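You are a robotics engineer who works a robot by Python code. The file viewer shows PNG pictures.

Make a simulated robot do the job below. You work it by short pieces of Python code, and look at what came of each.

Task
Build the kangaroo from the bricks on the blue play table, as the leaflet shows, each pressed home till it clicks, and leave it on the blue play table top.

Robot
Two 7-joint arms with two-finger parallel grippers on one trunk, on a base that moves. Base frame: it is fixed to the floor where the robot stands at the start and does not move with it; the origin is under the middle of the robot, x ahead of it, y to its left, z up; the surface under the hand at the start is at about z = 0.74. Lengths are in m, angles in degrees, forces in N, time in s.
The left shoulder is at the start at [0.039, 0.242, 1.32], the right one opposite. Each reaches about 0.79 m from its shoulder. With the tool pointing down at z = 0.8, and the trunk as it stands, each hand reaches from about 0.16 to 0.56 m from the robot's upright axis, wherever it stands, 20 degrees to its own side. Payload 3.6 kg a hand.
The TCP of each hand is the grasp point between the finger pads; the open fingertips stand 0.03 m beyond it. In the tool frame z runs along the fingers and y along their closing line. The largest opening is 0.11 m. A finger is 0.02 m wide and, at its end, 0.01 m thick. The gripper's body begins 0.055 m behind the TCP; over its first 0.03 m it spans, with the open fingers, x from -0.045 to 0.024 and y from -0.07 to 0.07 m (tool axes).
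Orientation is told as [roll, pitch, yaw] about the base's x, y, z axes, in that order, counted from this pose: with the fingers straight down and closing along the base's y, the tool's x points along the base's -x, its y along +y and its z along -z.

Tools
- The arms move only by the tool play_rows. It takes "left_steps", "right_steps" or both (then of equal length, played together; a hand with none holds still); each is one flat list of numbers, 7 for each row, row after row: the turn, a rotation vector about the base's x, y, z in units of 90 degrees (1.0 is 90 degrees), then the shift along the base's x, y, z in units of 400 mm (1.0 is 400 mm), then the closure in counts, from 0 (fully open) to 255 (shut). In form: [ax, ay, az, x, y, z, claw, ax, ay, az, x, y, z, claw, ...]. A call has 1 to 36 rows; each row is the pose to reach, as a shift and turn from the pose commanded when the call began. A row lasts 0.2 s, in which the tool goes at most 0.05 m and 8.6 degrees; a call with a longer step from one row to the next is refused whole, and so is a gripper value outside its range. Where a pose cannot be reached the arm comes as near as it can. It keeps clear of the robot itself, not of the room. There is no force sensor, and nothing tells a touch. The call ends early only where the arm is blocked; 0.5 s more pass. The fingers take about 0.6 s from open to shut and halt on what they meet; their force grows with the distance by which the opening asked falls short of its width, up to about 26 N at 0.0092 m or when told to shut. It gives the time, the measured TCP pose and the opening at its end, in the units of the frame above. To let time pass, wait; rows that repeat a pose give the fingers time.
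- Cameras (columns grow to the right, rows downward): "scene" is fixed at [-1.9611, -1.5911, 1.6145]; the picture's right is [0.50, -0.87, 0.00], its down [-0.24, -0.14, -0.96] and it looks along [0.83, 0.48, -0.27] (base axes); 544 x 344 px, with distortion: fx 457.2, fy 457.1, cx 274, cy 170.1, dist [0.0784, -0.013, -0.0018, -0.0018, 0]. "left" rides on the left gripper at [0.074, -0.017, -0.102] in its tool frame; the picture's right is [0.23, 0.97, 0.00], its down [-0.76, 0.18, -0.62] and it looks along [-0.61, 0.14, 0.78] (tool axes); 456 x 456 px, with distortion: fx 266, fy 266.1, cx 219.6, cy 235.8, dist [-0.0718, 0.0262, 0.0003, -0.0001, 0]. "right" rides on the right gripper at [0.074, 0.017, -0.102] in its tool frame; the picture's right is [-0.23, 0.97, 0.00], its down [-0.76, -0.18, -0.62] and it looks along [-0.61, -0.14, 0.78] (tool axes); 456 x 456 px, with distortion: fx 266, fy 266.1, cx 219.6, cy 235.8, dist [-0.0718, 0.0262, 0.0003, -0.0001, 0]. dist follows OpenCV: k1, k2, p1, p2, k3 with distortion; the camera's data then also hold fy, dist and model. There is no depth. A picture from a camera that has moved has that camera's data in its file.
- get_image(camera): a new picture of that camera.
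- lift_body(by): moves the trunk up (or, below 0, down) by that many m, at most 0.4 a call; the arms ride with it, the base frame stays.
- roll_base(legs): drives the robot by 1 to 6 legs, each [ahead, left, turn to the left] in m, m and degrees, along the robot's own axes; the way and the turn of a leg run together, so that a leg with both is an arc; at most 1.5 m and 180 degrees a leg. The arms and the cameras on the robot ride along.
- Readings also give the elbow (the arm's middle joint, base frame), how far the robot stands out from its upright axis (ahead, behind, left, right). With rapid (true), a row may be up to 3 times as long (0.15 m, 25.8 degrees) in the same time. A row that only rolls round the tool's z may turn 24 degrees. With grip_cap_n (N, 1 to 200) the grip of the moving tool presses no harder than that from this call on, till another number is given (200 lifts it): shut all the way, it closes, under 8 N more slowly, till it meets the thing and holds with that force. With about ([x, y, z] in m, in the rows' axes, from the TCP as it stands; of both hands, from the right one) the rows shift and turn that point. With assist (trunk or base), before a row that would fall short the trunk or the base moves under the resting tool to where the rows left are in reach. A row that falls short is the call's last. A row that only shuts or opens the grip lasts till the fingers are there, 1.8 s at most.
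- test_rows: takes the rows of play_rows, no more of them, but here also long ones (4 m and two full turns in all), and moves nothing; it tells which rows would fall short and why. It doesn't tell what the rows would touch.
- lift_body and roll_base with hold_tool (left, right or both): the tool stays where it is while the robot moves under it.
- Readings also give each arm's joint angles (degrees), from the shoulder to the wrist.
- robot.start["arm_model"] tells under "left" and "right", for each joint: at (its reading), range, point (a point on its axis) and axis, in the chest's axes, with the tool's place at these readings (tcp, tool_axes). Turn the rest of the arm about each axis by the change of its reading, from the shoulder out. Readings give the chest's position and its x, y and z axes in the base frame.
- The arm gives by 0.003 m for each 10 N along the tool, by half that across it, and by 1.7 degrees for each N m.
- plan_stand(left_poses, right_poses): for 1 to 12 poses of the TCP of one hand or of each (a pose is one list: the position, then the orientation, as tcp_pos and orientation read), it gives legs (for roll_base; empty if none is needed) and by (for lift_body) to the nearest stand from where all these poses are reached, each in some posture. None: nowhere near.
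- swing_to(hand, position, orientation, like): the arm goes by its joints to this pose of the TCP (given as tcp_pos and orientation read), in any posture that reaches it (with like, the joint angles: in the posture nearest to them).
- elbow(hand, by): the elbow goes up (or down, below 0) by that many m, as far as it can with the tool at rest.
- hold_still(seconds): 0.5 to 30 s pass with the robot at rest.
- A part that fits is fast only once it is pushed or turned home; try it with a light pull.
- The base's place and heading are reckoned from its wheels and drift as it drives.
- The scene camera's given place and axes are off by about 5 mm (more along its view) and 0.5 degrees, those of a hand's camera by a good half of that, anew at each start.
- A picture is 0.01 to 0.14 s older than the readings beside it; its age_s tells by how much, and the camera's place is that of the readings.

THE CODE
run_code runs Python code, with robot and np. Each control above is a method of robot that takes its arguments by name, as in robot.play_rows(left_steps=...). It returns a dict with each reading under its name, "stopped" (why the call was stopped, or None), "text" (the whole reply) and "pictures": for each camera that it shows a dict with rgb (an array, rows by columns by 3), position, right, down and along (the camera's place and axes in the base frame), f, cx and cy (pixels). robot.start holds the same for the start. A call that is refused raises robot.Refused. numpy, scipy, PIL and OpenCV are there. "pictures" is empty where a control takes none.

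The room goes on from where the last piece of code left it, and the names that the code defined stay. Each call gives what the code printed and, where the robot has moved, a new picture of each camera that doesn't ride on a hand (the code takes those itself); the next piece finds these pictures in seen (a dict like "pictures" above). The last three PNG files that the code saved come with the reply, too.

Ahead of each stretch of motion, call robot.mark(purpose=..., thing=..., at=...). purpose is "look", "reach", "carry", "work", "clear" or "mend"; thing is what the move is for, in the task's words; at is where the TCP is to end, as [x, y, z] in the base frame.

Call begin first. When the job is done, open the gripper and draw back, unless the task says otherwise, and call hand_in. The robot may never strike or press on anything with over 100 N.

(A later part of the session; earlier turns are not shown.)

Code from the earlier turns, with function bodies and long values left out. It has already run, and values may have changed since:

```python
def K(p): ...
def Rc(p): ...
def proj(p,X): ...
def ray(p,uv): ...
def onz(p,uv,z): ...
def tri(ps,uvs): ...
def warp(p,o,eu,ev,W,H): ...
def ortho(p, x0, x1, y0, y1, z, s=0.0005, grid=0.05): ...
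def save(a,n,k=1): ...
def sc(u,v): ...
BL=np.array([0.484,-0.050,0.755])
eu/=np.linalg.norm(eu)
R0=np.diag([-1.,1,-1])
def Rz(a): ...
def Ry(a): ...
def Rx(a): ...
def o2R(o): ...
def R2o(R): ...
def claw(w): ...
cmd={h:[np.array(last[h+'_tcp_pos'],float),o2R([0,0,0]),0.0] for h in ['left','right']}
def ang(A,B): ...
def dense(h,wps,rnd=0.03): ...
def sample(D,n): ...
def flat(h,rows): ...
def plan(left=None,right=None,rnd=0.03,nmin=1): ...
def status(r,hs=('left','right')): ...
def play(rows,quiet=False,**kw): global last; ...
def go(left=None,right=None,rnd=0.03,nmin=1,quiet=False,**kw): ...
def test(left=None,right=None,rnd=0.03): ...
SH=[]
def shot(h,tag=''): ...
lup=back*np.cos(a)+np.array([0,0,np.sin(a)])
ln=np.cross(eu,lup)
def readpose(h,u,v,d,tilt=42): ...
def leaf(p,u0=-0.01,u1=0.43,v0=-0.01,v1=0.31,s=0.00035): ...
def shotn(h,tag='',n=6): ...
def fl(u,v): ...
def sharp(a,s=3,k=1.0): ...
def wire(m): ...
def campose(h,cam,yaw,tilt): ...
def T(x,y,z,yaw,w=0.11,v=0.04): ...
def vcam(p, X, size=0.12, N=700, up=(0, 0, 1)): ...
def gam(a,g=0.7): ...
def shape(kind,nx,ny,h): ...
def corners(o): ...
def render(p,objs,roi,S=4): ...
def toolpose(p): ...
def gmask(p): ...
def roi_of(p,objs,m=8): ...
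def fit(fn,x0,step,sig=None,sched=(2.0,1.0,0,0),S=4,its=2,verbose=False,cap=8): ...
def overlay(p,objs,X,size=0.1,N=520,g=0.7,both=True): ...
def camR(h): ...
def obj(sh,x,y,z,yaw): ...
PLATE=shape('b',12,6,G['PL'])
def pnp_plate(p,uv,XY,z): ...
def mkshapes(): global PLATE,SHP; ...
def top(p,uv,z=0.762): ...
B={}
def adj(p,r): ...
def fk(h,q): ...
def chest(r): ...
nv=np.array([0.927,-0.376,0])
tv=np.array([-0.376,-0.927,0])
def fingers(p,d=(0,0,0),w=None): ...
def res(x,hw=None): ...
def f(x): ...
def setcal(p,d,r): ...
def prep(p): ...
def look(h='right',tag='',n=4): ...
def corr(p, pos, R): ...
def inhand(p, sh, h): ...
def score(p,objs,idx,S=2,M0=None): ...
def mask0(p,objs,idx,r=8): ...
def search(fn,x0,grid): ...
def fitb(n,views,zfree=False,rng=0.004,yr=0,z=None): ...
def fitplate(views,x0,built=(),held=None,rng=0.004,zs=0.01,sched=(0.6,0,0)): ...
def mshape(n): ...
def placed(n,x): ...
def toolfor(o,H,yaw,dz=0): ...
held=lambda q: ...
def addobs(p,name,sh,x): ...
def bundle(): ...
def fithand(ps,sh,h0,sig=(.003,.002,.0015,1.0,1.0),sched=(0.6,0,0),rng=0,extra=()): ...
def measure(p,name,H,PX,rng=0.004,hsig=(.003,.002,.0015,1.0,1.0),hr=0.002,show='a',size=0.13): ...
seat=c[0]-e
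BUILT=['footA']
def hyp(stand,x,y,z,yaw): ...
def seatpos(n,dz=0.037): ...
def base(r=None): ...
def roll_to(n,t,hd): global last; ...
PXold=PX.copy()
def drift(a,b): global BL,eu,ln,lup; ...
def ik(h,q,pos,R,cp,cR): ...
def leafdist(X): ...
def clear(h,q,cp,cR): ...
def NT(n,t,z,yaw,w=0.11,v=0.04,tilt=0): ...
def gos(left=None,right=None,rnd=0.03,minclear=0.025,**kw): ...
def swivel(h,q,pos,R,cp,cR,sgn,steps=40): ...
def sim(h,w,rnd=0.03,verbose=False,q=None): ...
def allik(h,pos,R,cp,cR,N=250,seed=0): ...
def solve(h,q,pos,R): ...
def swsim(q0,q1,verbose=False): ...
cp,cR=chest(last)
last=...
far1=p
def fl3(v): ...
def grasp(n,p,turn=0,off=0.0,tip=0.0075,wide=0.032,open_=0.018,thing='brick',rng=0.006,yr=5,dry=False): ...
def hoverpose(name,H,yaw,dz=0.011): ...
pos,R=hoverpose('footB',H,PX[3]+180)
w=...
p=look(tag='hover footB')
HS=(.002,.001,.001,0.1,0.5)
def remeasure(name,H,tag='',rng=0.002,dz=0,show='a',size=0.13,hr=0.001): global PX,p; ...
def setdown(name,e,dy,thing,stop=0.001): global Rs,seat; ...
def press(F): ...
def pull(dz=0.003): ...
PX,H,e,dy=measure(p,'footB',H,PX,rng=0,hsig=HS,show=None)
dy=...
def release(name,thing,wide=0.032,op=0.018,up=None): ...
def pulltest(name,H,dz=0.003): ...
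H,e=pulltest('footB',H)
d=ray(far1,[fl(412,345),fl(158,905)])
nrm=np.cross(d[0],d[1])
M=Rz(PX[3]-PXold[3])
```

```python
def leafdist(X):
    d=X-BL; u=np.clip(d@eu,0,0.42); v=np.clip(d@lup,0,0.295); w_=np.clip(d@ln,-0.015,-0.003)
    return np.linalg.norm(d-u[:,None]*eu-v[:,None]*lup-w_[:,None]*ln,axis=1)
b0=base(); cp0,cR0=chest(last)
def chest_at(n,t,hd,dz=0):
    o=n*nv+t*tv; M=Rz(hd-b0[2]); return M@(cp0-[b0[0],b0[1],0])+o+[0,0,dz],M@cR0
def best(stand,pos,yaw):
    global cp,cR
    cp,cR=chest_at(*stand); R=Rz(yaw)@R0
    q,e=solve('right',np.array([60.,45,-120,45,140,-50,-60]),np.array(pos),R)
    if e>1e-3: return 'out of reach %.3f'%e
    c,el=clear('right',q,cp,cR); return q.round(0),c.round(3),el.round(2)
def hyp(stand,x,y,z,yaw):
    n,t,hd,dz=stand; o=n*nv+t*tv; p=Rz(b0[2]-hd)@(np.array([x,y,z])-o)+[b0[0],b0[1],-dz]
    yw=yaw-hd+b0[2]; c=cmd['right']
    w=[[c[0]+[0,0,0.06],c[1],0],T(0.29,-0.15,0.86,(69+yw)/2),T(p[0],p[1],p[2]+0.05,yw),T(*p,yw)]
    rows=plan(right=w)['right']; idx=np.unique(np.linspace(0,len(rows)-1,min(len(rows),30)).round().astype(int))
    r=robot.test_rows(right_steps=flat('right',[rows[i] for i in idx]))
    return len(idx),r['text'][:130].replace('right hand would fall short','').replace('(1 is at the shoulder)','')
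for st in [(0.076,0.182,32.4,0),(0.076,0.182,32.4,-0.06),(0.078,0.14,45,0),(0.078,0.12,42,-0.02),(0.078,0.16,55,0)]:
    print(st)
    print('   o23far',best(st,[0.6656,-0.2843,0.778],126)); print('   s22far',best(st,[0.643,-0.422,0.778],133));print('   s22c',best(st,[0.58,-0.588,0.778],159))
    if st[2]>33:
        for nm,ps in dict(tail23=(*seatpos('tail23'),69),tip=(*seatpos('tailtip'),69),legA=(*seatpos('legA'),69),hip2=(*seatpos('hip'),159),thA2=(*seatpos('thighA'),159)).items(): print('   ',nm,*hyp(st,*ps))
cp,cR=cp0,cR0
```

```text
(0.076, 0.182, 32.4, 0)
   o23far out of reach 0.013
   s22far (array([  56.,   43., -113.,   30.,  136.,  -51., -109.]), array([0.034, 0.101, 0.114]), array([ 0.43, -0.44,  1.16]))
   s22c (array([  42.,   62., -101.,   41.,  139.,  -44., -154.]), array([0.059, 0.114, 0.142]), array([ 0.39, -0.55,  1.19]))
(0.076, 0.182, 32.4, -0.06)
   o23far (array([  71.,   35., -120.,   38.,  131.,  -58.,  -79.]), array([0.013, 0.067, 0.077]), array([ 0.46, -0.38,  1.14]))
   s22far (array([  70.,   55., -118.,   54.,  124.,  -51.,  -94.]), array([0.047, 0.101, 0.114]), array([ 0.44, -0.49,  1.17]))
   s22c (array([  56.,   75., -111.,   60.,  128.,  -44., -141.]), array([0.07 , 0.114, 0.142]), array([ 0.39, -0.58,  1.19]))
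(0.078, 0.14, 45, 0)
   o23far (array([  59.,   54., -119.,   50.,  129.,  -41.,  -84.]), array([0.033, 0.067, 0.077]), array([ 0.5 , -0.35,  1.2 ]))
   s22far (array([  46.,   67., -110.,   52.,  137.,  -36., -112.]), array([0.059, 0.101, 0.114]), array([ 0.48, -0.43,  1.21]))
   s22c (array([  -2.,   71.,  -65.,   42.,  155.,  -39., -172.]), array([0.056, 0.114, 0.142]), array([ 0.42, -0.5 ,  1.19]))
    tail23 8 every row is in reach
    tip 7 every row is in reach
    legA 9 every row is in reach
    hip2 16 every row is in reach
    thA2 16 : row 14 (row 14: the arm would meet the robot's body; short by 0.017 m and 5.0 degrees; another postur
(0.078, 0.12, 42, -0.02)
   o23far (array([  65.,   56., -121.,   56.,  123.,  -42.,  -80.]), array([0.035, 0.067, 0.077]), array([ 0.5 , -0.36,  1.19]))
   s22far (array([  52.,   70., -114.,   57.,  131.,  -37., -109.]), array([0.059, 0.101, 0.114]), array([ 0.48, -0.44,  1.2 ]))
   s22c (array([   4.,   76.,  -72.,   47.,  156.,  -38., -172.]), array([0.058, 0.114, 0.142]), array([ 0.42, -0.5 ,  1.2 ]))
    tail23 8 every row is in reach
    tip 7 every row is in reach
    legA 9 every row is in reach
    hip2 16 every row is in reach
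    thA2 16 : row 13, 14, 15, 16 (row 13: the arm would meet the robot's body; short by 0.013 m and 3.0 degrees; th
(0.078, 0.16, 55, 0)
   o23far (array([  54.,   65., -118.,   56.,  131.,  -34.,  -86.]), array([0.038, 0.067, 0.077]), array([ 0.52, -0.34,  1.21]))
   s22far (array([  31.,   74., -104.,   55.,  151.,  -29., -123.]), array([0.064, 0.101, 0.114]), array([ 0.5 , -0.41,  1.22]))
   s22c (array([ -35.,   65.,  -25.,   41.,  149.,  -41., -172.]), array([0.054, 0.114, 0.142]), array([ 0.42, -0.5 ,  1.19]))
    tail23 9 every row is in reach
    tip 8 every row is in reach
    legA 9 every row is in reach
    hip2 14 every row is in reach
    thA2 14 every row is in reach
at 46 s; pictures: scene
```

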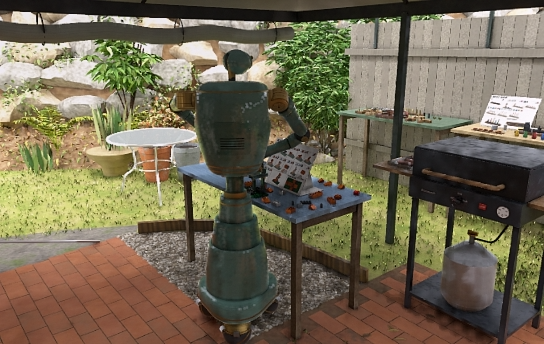

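```python
c=cmd['right']; gos(right=[[c[0]+[0,0,0.03],c[1],c[2]],[c[0]+[0.02,0.01,0.085],Rz(75)@R0,claw(0.06)]],quiet=True)
robot.mark(purpose='reach',thing='orange 2x3 brick',at=[0.6656,-0.2843,0.778])
roll_to(0.078,0.157,51)
p=look(tag='standC'); PXold=PX.copy(); x,s,rr=fitplate([p],PX,BUILT,rng=0.008); print(PX,x,rr); PX=x; drift(PXold,PX)
save(overlay(p,[obj(PLATE,*x)]+[placed(m,x) for m in BUILT],x[:3],0.24,600),'a')
cp,cR=chest(last); o=B['o23far']; print(o)
w=[NT(0.44,-0.05,0.99,105,0.06),NT(0.54,-0.03,1.09,112,0.06),NT(0.70,0.0,1.09,122,0.06),T(o[1],o[2],1.0,o[4],0.06),T(o[1],o[2],0.88,o[4],0.06)]
sim('right',w+[T(o[1],o[2],0.778,o[4],0.06)],0.05,True); test(right=w,rnd=0.05)
```

```text
leg [0.0231599  0.00927391] 18.6
clock: 49.1
left_tcp_pos: [0.2087, 0.16, 0.9446]
left_orientation: [16.4, -51.2, -97.3]
left_width: 0.1099
left_joint angles: [84.0, 22.8, -128.3, 76.4, -35.4, 62.5, 30.5]
left_elbow: [-0.0413, 0.2973, 1.254]
right_tcp_pos: [0.2726, -0.0644, 0.8668]
right_orientation: [0.3, 0.0, 93.4]
right_width: 0.06
right_joint angles: [52.0, 37.6, -101.9, 120.0, 69.9, -92.6, 76.6]
right_elbow: [0.4803, -0.2477, 1.1408]
trunk travel left (down, up): [-0.434, 0.329]
robot x, y, heading: [0.0154, -0.1756, 51.0]
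stands out: [0.528, 0.304, 0.42, 0.476]
chest position: [0.0287, -0.1586, 1.3206]
chest axes: [[0.6297, 0.7749, -0.0548], [-0.7761, 0.6306, 0.0005], [0.0349, 0.0422, 0.9985]]
left tcp [0.2087 0.16   0.9446] ori [16.4, -51.2, -97.3] w 0.1099 err mm [3.1 2.1 0.3] rot [-0.1  0.2 -0.1] q [84.0, 22.8, -128.3, 76.4, -35.4, 62.5, 30.5]
right tcp [ 0.2726 -0.0644  0.8668] ori [0.3, 0.0, 93.4] w 0.06 err mm [-1.5 -0.2 -1.5] rot [-0.   0.3 -0.2] q [52.0, 37.6, -101.9, 120.0, 69.9, -92.6, 76.6]
n,t [0.0803014 0.1569908]
[   0.23883081   -0.15634245    0.74074334 -111.47389502] [   0.23998811   -0.1569431     0.74024728 -112.06873977] [0.58]
['23', np.float64(0.6653852866423483), np.float64(-0.28930594207442717), np.float64(0.7409999997683008), np.float64(125.35751854857651)]
[ 0.283 -0.067  0.875] [0.099 0.222 0.161] [ 0.487 -0.255  1.148] [  53.   39. -102.  121.   71.  -93.   75.]
[ 0.302 -0.074  0.891] [0.109 0.211 0.151] [ 0.499 -0.27   1.164] [  55.   43. -101.  124.   73.  -92.   71.]
[ 0.331 -0.085  0.913] [0.128 0.196 0.136] [ 0.513 -0.293  1.188] [  59.   50. -100.  127.   76.  -91.   65.]
[ 0.36  -0.095  0.937] [0.149 0.18  0.121] [ 0.522 -0.319  1.213] [ 62.  56. -99. 130.  80. -91.  58.]
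[ 0.389 -0.105  0.96 ] [0.163 0.164 0.106] [ 0.526 -0.345  1.236] [ 65.  62. -97. 131.  85. -90.  49.]
[ 0.417 -0.117  0.984] [0.177 0.15  0.092] [ 0.526 -0.371  1.258] [ 69.  68. -96. 132.  90. -90.  41.]
[ 0.442 -0.13   1.009] [0.191 0.137 0.08 ] [ 0.522 -0.398  1.277] [ 72.  74. -94. 132.  96. -91.  33.]
[ 0.466 -0.145  1.036] [0.204 0.132 0.07 ] [ 0.514 -0.423  1.293] [ 75.  79. -92. 132. 102. -93.  25.]
[ 0.489 -0.16   1.063] [0.218 0.135 0.059] [ 0.504 -0.445  1.305] [ 79.  84. -89. 131. 109. -97.  18.]
[ 0.517 -0.178  1.082] [0.227 0.138 0.047] [ 0.493 -0.464  1.313] [ 81.  89. -87. 128. 114. -99.   9.]
[ 0.549 -0.199  1.09 ] [0.228 0.135 0.048] [ 0.483 -0.478  1.317] [  81.   92.  -87.  123.  116. -100.   -1.]
[ 0.581 -0.22   1.09 ] [0.227 0.134 0.05 ] [ 0.477 -0.487  1.32 ] [ 82.  94. -87. 117. 117. -99. -12.]
[ 0.614 -0.241  1.09 ] [0.23  0.139 0.049] [ 0.474 -0.491  1.321] [ 82.  95. -87. 110. 118. -99. -23.]
[ 0.642 -0.261  1.076] [0.226 0.139 0.054] [ 0.474 -0.491  1.32 ] [ 81.  95. -89. 103. 117. -95. -34.]
[ 0.657 -0.276  1.044] [0.203 0.122 0.058] [ 0.476 -0.487  1.316] [ 79.  94. -92.  98. 114. -88. -43.]
[ 0.662 -0.285  1.007] [0.174 0.098 0.061] [ 0.482 -0.48   1.311] [ 76.  92. -96.  94. 111. -79. -49.]
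[ 0.665 -0.289  0.969] [0.143 0.077 0.033] [ 0.489 -0.468  1.303] [  73.   89. -100.   90.  109.  -71.  -53.]
[ 0.665 -0.289  0.93 ] [0.113 0.063 0.035] [ 0.498 -0.453  1.291] [  70.   85. -103.   86.  108.  -63.  -57.]
[ 0.665 -0.289  0.892] [0.088 0.06  0.029] [ 0.506 -0.434  1.276] [  66.   80. -106.   80.  108.  -55.  -61.]
[ 0.665 -0.289  0.853] [0.069 0.06  0.041] [ 0.512 -0.413  1.255] [  61.   75. -107.   73.  110.  -49.  -65.]
[ 0.665 -0.289  0.815] [0.055 0.06  0.059] [ 0.513 -0.391  1.23 ] [  56.   69. -107.   65.  114.  -44.  -71.]
[ 0.665 -0.289  0.789] [0.042 0.063 0.072] [ 0.51  -0.376  1.208] [  52.   64. -106.   58.  118.  -42.  -77.]
[ 0.665 -0.289  0.778] [0.037 0.067 0.077] [ 0.508 -0.369  1.197] [  50.   62. -105.   54.  120.  -41.  -79.]
min clearance arm,wrist,hand [0.037 0.06  0.029] end [0.037 0.067 0.077] elbow [ 0.508 -0.369  1.197] q [  50.   62. -105.   54.  120.  -41.  -79.]
20 rows: every row is in reach
at 49 s; pictures: scene, a.png
```

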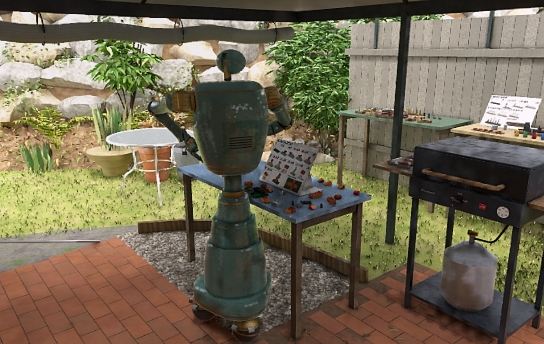

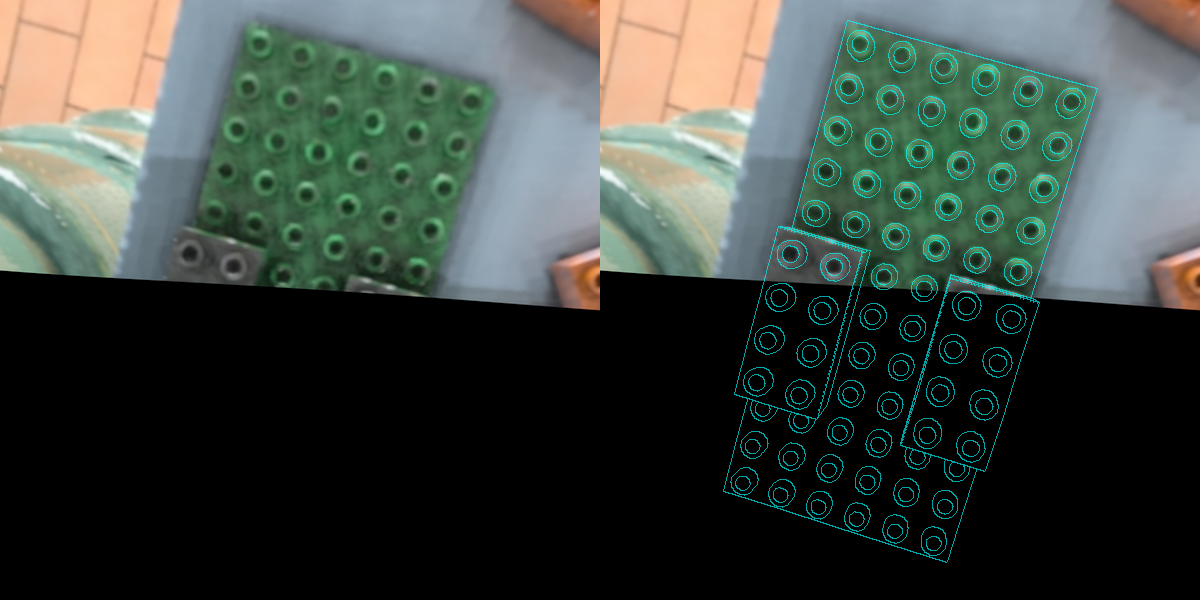

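```python
w=[NT(0.44,-0.05,1.0,105,0.06),NT(0.54,-0.03,1.10,112,0.06),NT(0.72,0.0,1.10,122,0.06),NT(0.748,0.018,1.0,o[4],0.06),NT(0.745,0.018,0.9,o[4],0.06,0.03),T(o[1],o[2],0.85,o[4],0.06,0.03)]
sim('right',w,0.045)
gos(right=w,rnd=0.045); print(last['right_elbow'],clear('right',last['right_joint angles'],*chest(last)))
p=look(tag='hover o23far'); pl=look('left')
print(grasp('o23far',p,dry=True))
sp=shotn('scene','',6); save(gam(sp['rgb'][90:210,220:370],0.7),'b',7); save(pl['rgb'][::-1,::-1][140:330,:230],'c',4)
```

```text
min clearance arm,wrist,hand [0.068 0.06  0.041] end [0.068 0.06  0.042] elbow [ 0.512 -0.411  1.253] q [  61.   74. -107.   72.  110.  -48.  -66.]
right tcp [ 0.6642 -0.291   0.8484] ori [0.3, -0.1, 125.1] w 0.06 err mm [-1.2 -1.7 -1.6] rot [-0.1  0.3 -0.3] q [59.4, 74.7, -105.0, 72.5, 109.9, -49.1, -65.4]
[0.5112, -0.4146, 1.252] (array([0.06916511, 0.06066622, 0.04227705]), array([ 0.5105973 , -0.4135675 ,  1.25211094]))
o23far [  0.6654  -0.2877   0.741  127.7512] [0.55] free z 0.7380
(array([ 0.66730286, -0.28748245,  0.7775    ]), array([[ 0.61223423, -0.79067645,  0.        ],
       [-0.79067645, -0.61223423,  0.        ],
       [ 0.        ,  0.        , -1.        ]]))
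at 54 s; pictures: scene, a.png, b.png, c.png
```

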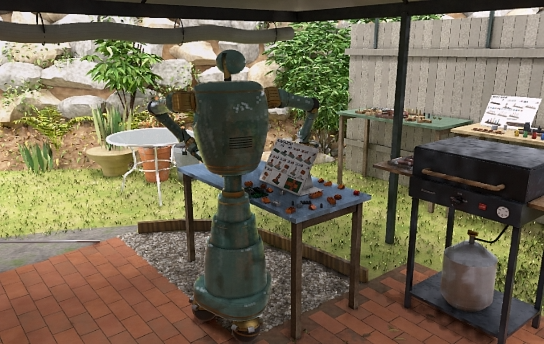

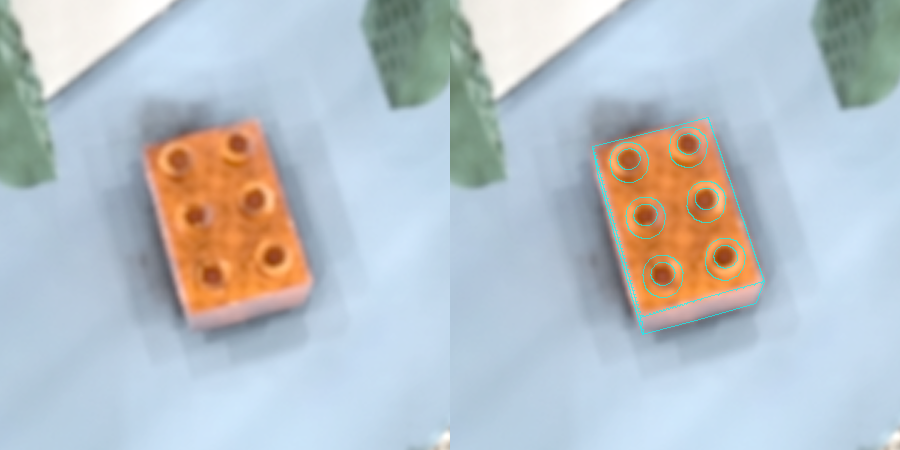

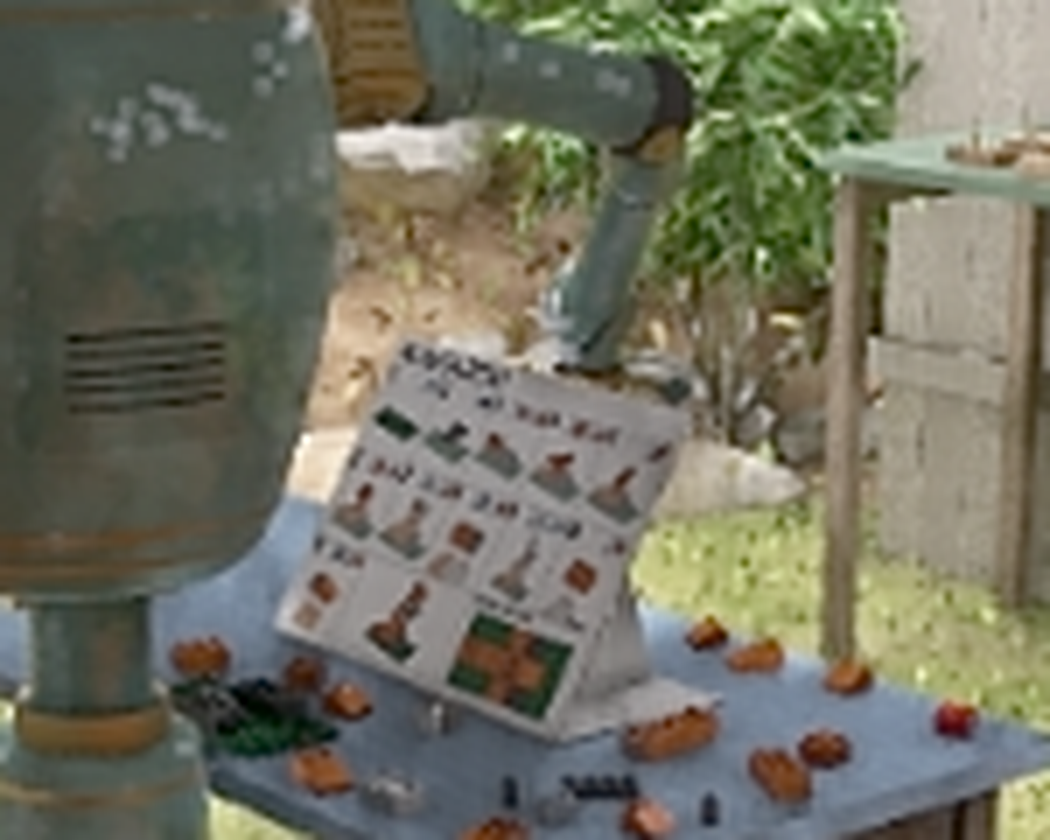

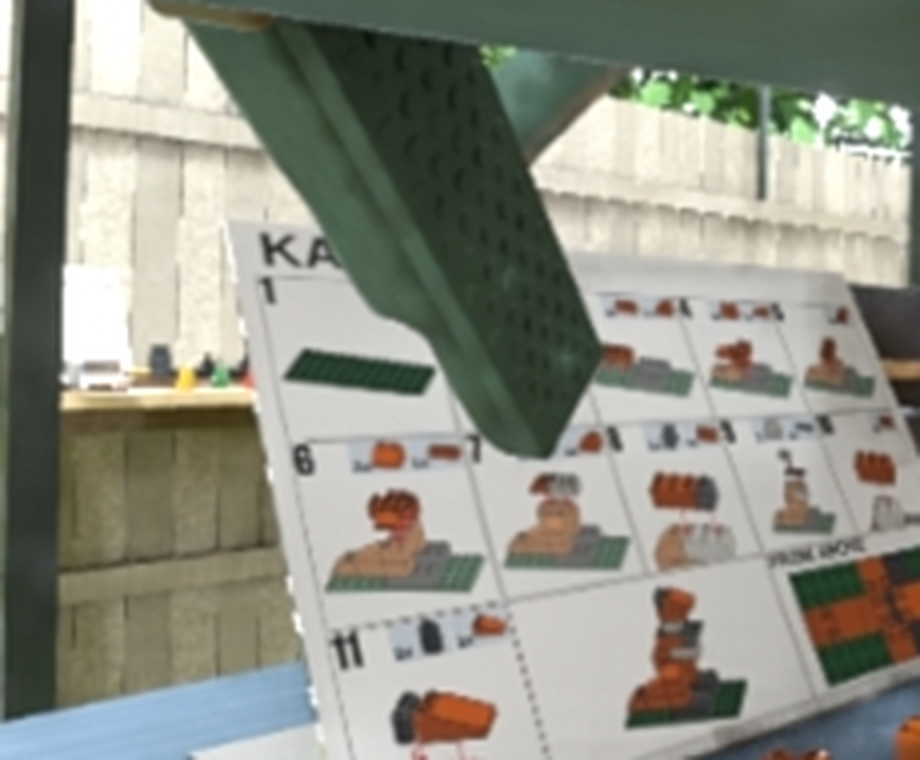

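```python
cp,cR=chest(last); pts=fk('right',last['right_joint angles'])[2]@cR.T+cp; ax=pts[5]-pts[3]; ax/=np.linalg.norm(ax); rad=[]
for uv in[(530,168),(575,122),(620,75)]:
    d=ray(pl,(455-((uv[0]+.5)/4-.5),455-((uv[1]+.5)/4-.5+140)))[0]; n_=np.cross(d,ax); n_/=np.linalg.norm(n_); rad.append(abs((pl['position']-pts[3])@n_))
print('forearm radius seen',np.round(rad,3))
assert max(rad)<0.06
H=grasp('o23far',p,thing='orange 2x3 brick')
print(clear('right',last['right_joint angles'],*chest(last)))
pos,R=hoverpose('tail23',H,PX[3]+180)
c=cmd['right']; yw=R2o(c[1])[2]
w=[[c[0]+[0,0,0.05],c[1],255,0.03],NT(0.745,0.018,0.9,yw,0),NT(0.748,0.018,1.0,yw,0),NT(0.72,0.0,1.11,120,0),NT(0.53,-0.03,1.11,105,0),NT(0.42,-0.04,0.99,90,0),[pos+[0.005,0.005,0.07],R,255],[pos,R,255,0.02]]
sim('right',w,0.04); test(right=w,rnd=0.04)
```

```text
forearm radius seen [0.032 0.03  0.027]
o23far [  0.6654  -0.2878   0.741  127.6986] [0.55] free z 0.7377
right tcp [ 0.6656 -0.2883  0.7783] ori [0.4, 0.0, 127.3] w 0.0304 err mm [-1.7 -0.7  0.8] rot [-0.2  0.3 -0.4] q [48.0, 62.1, -101.1, 53.6, 118.6, -43.2, -80.4]
in hand [-3.000e-04  2.000e-04  3.850e-02 -4.127e-01  6.540e-02] [0.68]
(array([0.03679446, 0.06742397, 0.07892843]), array([ 0.50535053, -0.37065084,  1.19383401]))
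min clearance arm,wrist,hand [0.042 0.062 0.046] end [0.071 0.185 0.135] elbow [ 0.459 -0.285  1.108] q [  41.   39. -106.  114.   53.  -83.  100.]
27 rows: every row is in reach
at 57 s; pictures: scene, a.png, b.png
```

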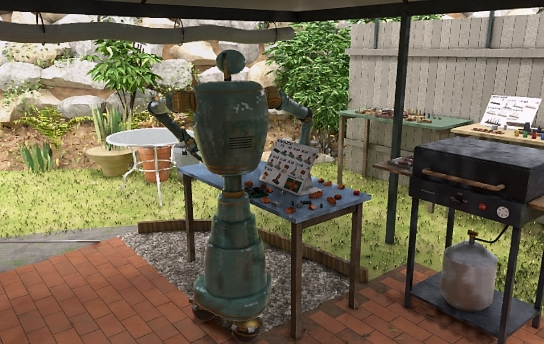

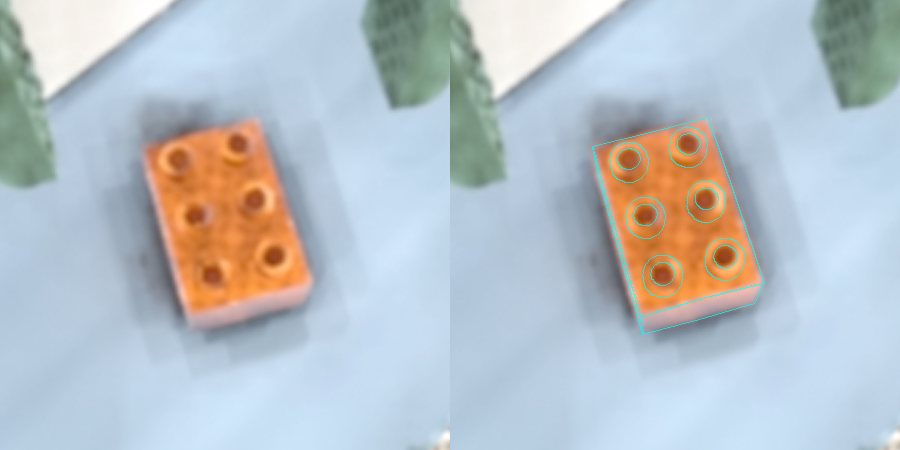

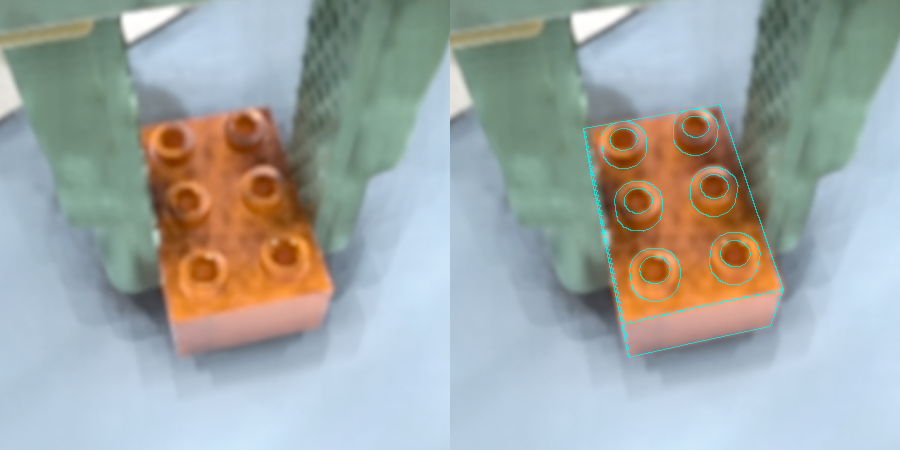

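```python
def hoverpose(name,H,yaw,dz=0.011,away=(0,0)):
    tg=placed(name,PX); R=Rz(yaw)@R0; return tg[2]+[0,0,dz-0.001]-R@H[:3]+Rz(PX[3])@[away[0],away[1],0],R
pos,R=hoverpose('tail23',H,PX[3]+180,away=(-0.004,0))
w[-2]=[pos+[0.005,0.005,0.07],R,255]; w[-1]=[pos,R,255,0.02]
robot.mark(purpose='carry',thing='orange 2x3 brick',at=fl3(pos-[0,0,0.011]))
gos(right=w,rnd=0.04)
H,e,dy=remeasure('tail23',H,'hover',rng=0.006,size=0.16)
```

```text
right tcp [ 0.2559 -0.1169  0.7959] ori [0.3, 0.3, 67.5] w 0.0304 err mm [-0.7 -0.4  0.7] rot [-0.2  0.4 -0.4] q [40.7, 38.6, -105.0, 113.3, 53.6, -83.1, 99.4]
plate [   0.2401   -0.1568    0.7408 -112.0322] [0.59] hand [ 0.0006  0.0005  0.037  -0.2128  0.1537] [0.6] 
  brick - seat (plate X,Y,Z) mm [-2.98 -0.6  13.22] yaw -0.08 lean [-0.01  0.21] pt-cmd [-0.1  0.3  2.2]
at 63 s; pictures: scene, a.png
```

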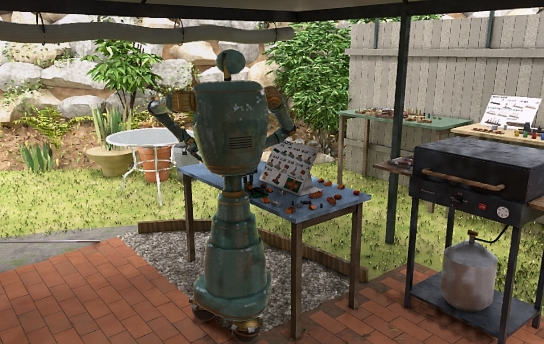

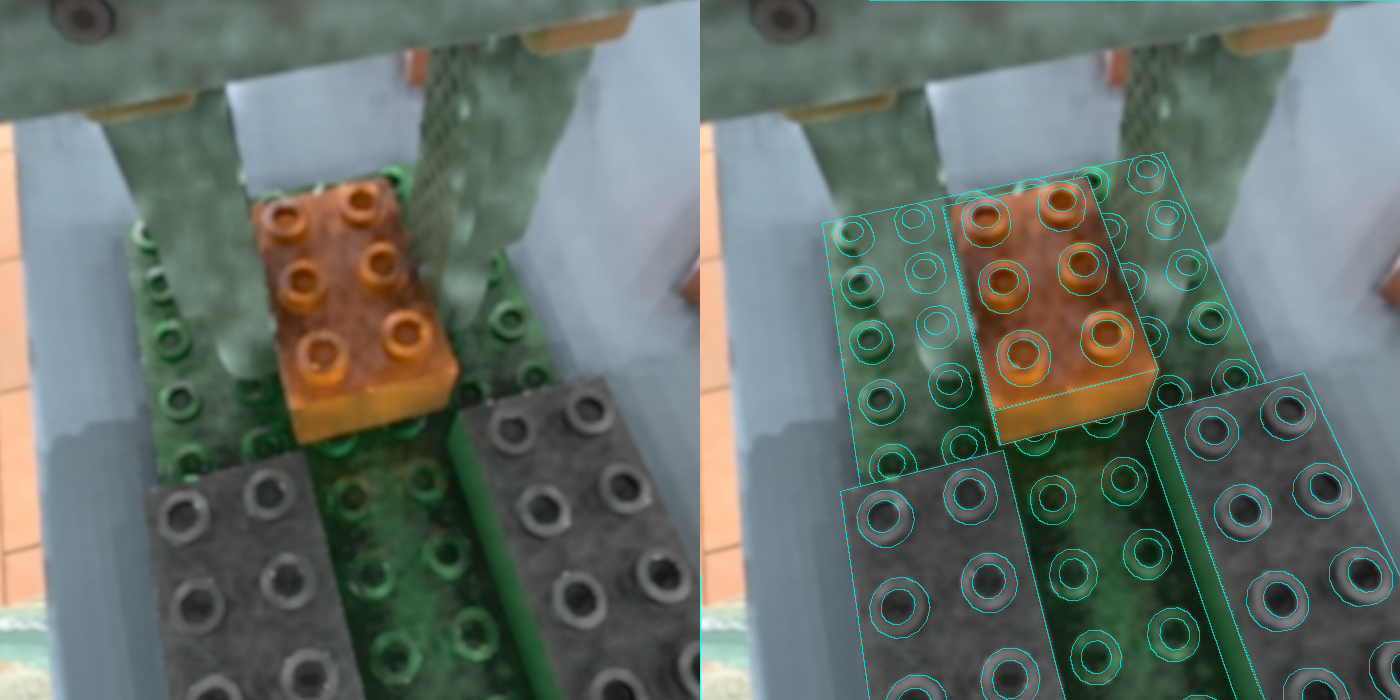

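```python
HS=(.002,.001,.0001,0.1,0.5)
H[2]=0.0375; H[3]=-0.35; PX,H,e,dy=measure(p,'tail23',H,PX,rng=0,hsig=HS,show=None)
setdown('tail23',e,dy,'orange 2x3 brick')
H,e,dy=remeasure('tail23',H,'set')
if np.abs(e[:2]).max()<0.0009:
    HS=(.002,.001,.0005,0.1,0.5)
    press(28); H,e,dy=remeasure('tail23',H,'press',show='b')
```

```text
plate [   0.2401   -0.1568    0.7408 -112.0333] [0.59] hand [ 0.0005  0.0004  0.0373 -0.1959  0.1898] [0.6] 
  brick - seat (plate X,Y,Z) mm [-3.16 -0.54 12.85] yaw -0.04 lean [-0.03  0.21] pt-cmd [-0.1  0.3  2.2]
right tcp [ 0.2562 -0.1198  0.7887] ori [0.1, 0.1, 67.7] w 0.0304 err mm [ 0.3 -0.1  5. ] rot [-0.1  0.1 -0.3] q [39.8, 38.3, -105.1, 111.7, 52.3, -81.7, 98.5]
plate [   0.2395   -0.1565    0.741  -112.1638] [0.59] hand [ 0.0004  0.0004  0.0372 -0.2827 -0.0018] [0.57] 
  brick - seat (plate X,Y,Z) mm [-0.59  0.34  4.51] yaw -0.16 lean [0.02 0.17] pt-cmd [-0.1  0.9  5.4]
right tcp [ 0.2553 -0.1195  0.7867] ori [-0.1, 0.1, 67.7] w 0.0308 err mm [-0.6  0.2 12.4] rot [-0.1 -0.1 -0.3] q [39.6, 38.1, -105.0, 111.1, 52.1, -81.6, 98.4]
plate [   0.2395   -0.157     0.7408 -112.0219] [0.62] hand [ 0.0004  0.0003  0.0355 -0.2683 -0.0547] [0.54] 
  brick - seat (plate X,Y,Z) mm [-0.75  0.44  4.28] yaw -0.21 lean [0.13 0.06] pt-cmd [-0.2  0.6 12.7]
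at 64 s; pictures: scene, a.png, b.png
```

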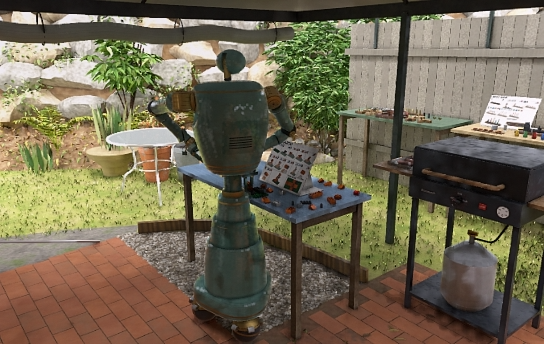

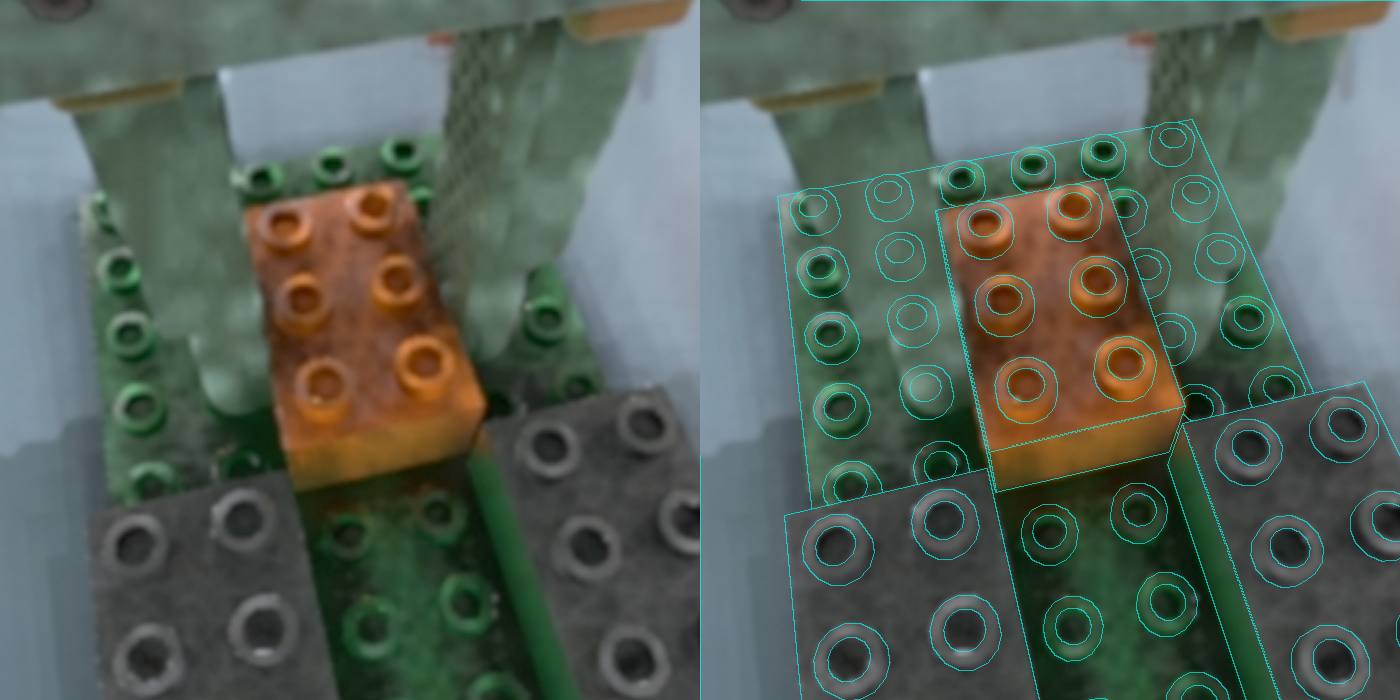

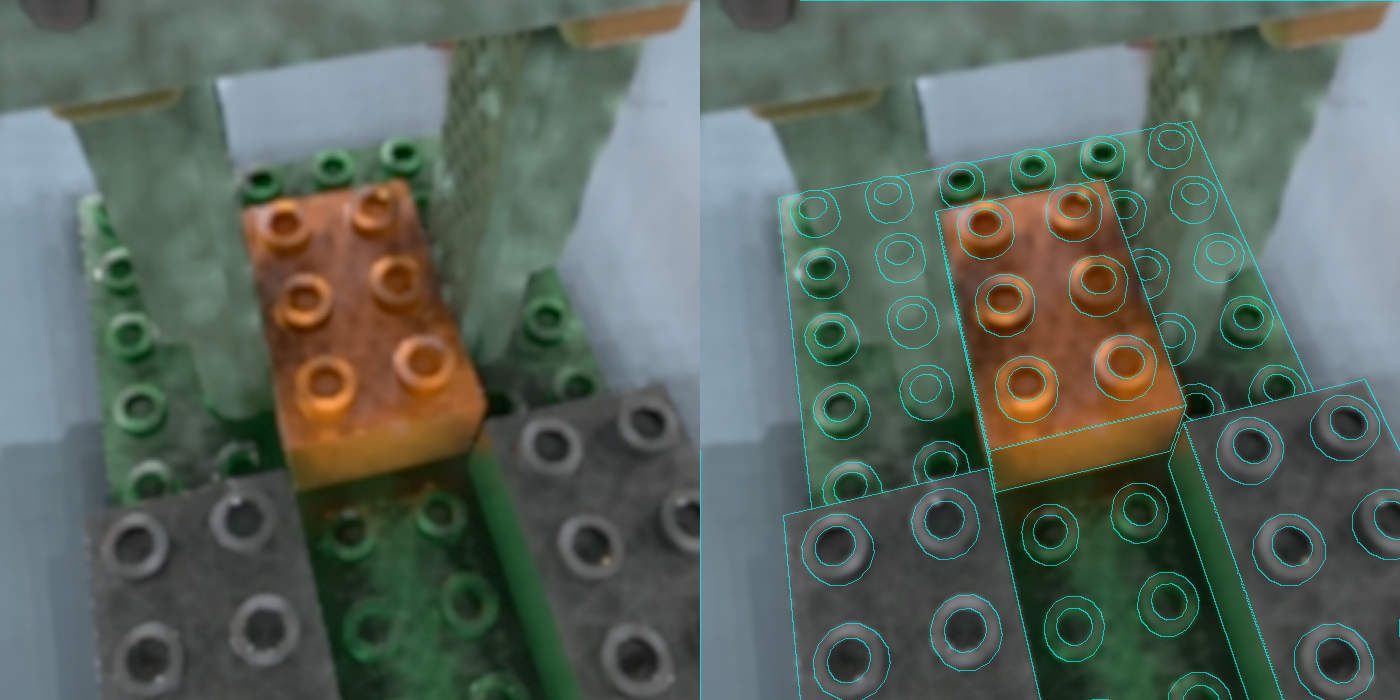

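```python
robot.mark(purpose='mend',thing='orange 2x3 brick',at=fl3(seat))
c=cmd['right']
# unloaded height: remove the give, then 1.3 mm above the stud tops
give=(p['pt'][2]-c[0][2])-0.0012
up=c[0]+[0,0,give+0.0013]
go(right=[[up,Rs,255,0.008],[up-[e[0],e[1],0],Rz(-dy)@Rs,255,0.003]],rnd=0.0)
H,e,dy=remeasure('tail23',H,'above')
```

```text
right tcp [ 0.2533 -0.1212  0.787 ] ori [0.2, 0.2, 67.7] w 0.0305 err mm [-1.9 -1.  -0.1] rot [-0.1  0.3 -0.5] q [39.4, 38.3, -104.8, 111.8, 52.1, -81.9, 98.7]
plate [   0.2396   -0.1583    0.7402 -111.9549] [0.58] hand [ 0.0005  0.0004  0.0353 -0.2952  0.0339] [0.55] 
  brick - seat (plate X,Y,Z) mm [ 0.53 -0.83  6.24] yaw -0.24 lean [0.07 0.26] pt-cmd [-0.9 -0.8  1. ]
at 65 s; pictures: scene, a.png
```

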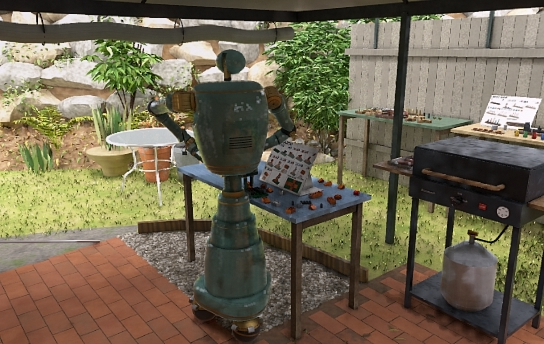

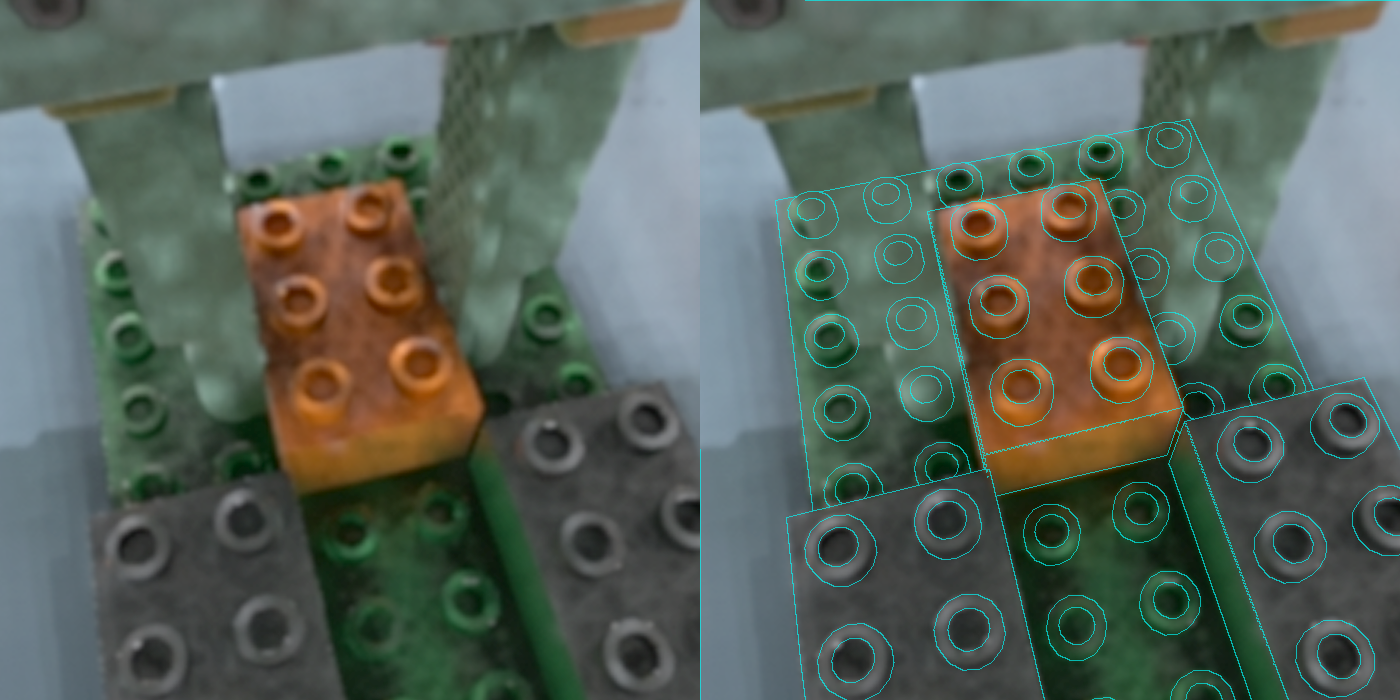

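```python
c=cmd['right']; go(right=[[c[0]-[0,0,0.0013],c[1],255,0.003]])
H,e,dy=remeasure('tail23',H,'above')
```

```text
right tcp [ 0.2535 -0.1208  0.7869] ori [0.2, 0.2, 67.7] w 0.0305 err mm [-1.7 -0.6  1.1] rot [-0.1  0.3 -0.5] q [39.2, 38.2, -104.9, 111.6, 51.9, -81.8, 98.7]
plate [   0.2388   -0.1574    0.7402 -111.9381] [0.58] hand [ 0.0006  0.0004  0.0352 -0.2814  0.0407] [0.55] 
  brick - seat (plate X,Y,Z) mm [ 0.6  -1.11  5.08] yaw -0.29 lean [0.04 0.18] pt-cmd [-2.   0.3  1.1]
at 66 s; pictures: scene, a.png
```

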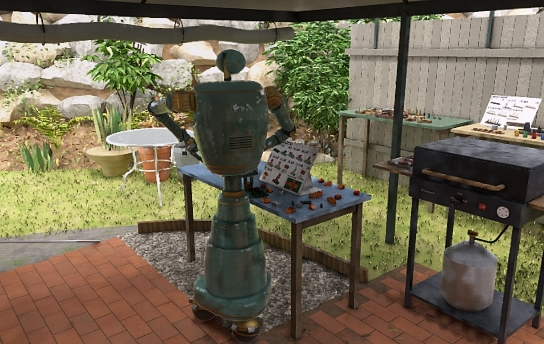

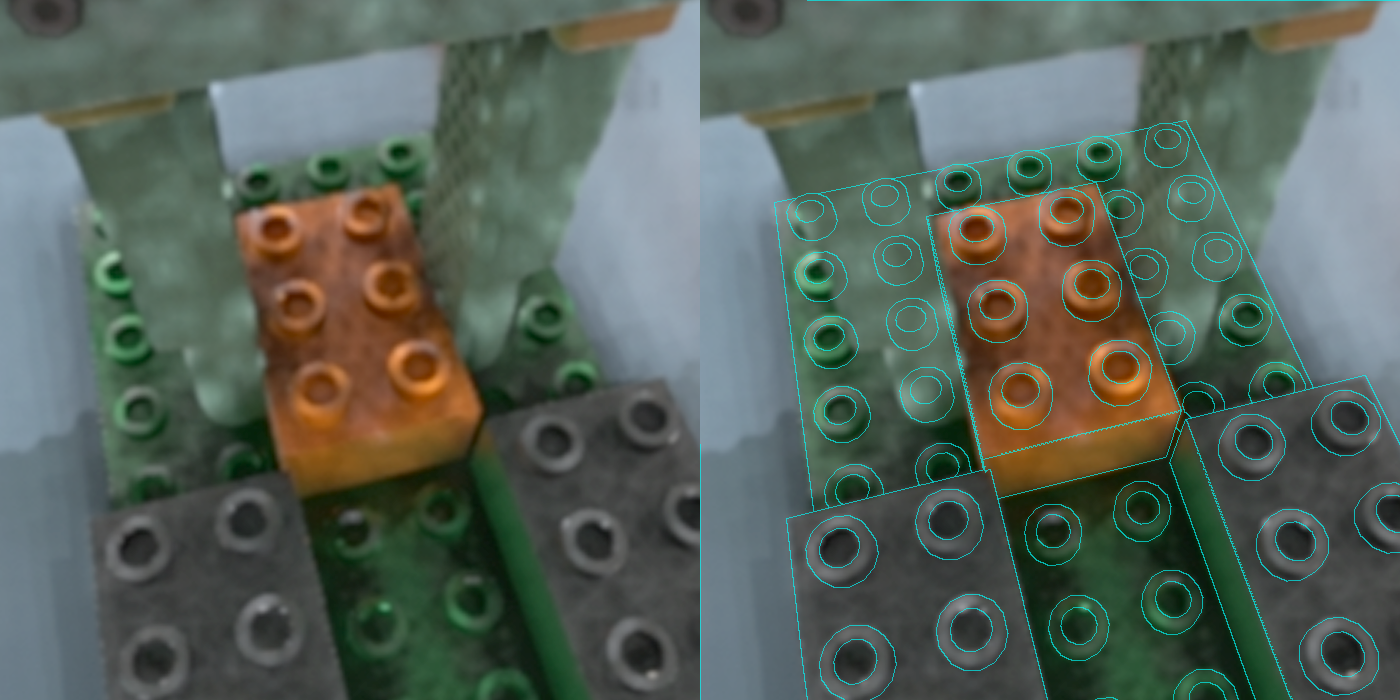

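```python
def trim(name,H,e,dy,zt=0.0053,tol=0.0003,tries=3,**kw):
    for i in range(tries):
        if np.linalg.norm(e[:2])<tol and abs(dy)<0.35 and e[2]<zt+0.0012: break
        c=cmd['right']; tgt=c[0]-e+[0,0,zt]; Rn=Rz(-dy)@c[1]
        go(right=[[tgt,Rn,255,0.005]],quiet=True)
        H,e,dy=remeasure(name,H,'trim',**kw)
    return H,e,dy
def engage(name,H,e,dy,zc=0.002,**kw):
    global seat,Rs
    c=cmd['right']; Rs=c[1]; seat=c[0]-[e[0]*0.7,e[1]*0.7,e[2]-0.0002]
    go(right=[[seat+[0,0,zc],Rs,255,0.003]])
    return remeasure(name,H,'set',**kw)
H,e,dy=trim('tail23',H,e,dy)
H,e,dy=engage('tail23',H,e,dy)
```

```text
plate [   0.2383   -0.1574    0.741  -111.883 ] [0.59] hand [ 0.0006  0.0004  0.0352 -0.2546  0.0904] [0.54] 
  brick - seat (plate X,Y,Z) mm [-0.21  0.15  4.96] yaw 0.28 lean [0.13 0.26] pt-cmd [-2.3  0.3  1.5]
right tcp [ 0.2554 -0.1207  0.7849] ori [0.0, 0.3, 68.0] w 0.0305 err mm [-1.  -0.5  1.6] rot [-0.3  0.1 -0.5] q [39.3, 38.2, -104.9, 111.3, 51.8, -81.4, 98.0]
plate [   0.2395   -0.1577    0.7409 -111.8826] [0.57] hand [ 0.0005  0.0004  0.0354 -0.27    0.0729] [0.55] 
  brick - seat (plate X,Y,Z) mm [-0.02 -0.04  3.87] yaw 0.19 lean [0.23 0.31] pt-cmd [-1.3 -0.1  3.3]
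at 67 s; pictures: scene, a.png
```

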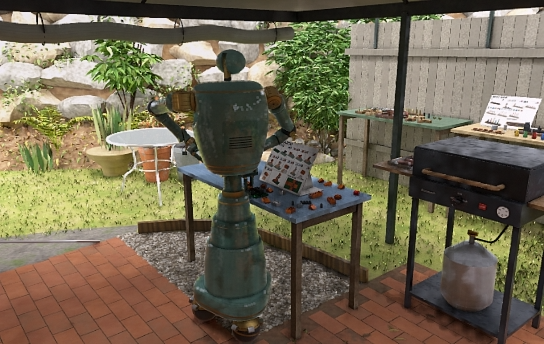

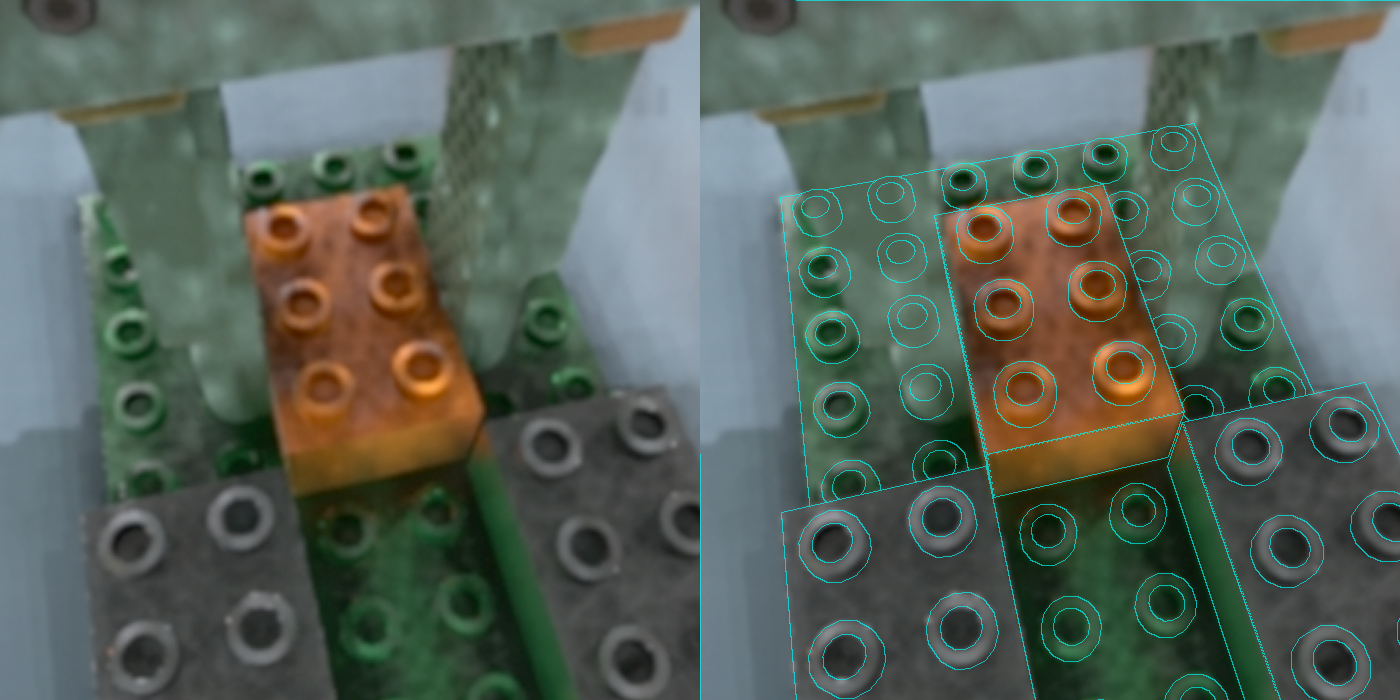

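```python
press(15); H,e,dy=remeasure('tail23',H,'press')
if e[2]<0.003:
    press(26); H,e,dy=remeasure('tail23',H,'press',show='b')
```

```text
right tcp [ 0.2535 -0.1201  0.7816] ori [0.0, 0.3, 68.0] w 0.0305 err mm [-2.9  0.1  4.8] rot [-0.3  0.1 -0.5] q [39.8, 37.8, -105.9, 110.4, 51.6, -80.4, 98.1]
plate [   0.2394   -0.1581    0.742  -111.8034] [0.58] hand [ 0.0006  0.0004  0.0352 -0.2949  0.1317] [0.55] 
  brick - seat (plate X,Y,Z) mm [ 0.07 -0.04  0.66] yaw 0.18 lean [0.11 0.13] pt-cmd [-1.4 -0.4  7.6]
right tcp [ 0.2534 -0.1203  0.7814] ori [0.0, 0.0, 68.1] w 0.0305 err mm [-3.  -0.1  7.9] rot [ 0.   0.  -0.4] q [39.7, 37.8, -105.9, 110.4, 51.1, -80.3, 98.2]
plate [   0.2389   -0.1579    0.7397 -111.785 ] [0.57] hand [ 0.0006  0.0004  0.0352 -0.3067 -0.0209] [0.56] 
  brick - seat (plate X,Y,Z) mm [ 0.08 -0.    0.53] yaw 0.03 lean [0.43 0.09] pt-cmd [-2.  -0.4  8.4]
at 68 s; pictures: scene, a.png, b.png
```

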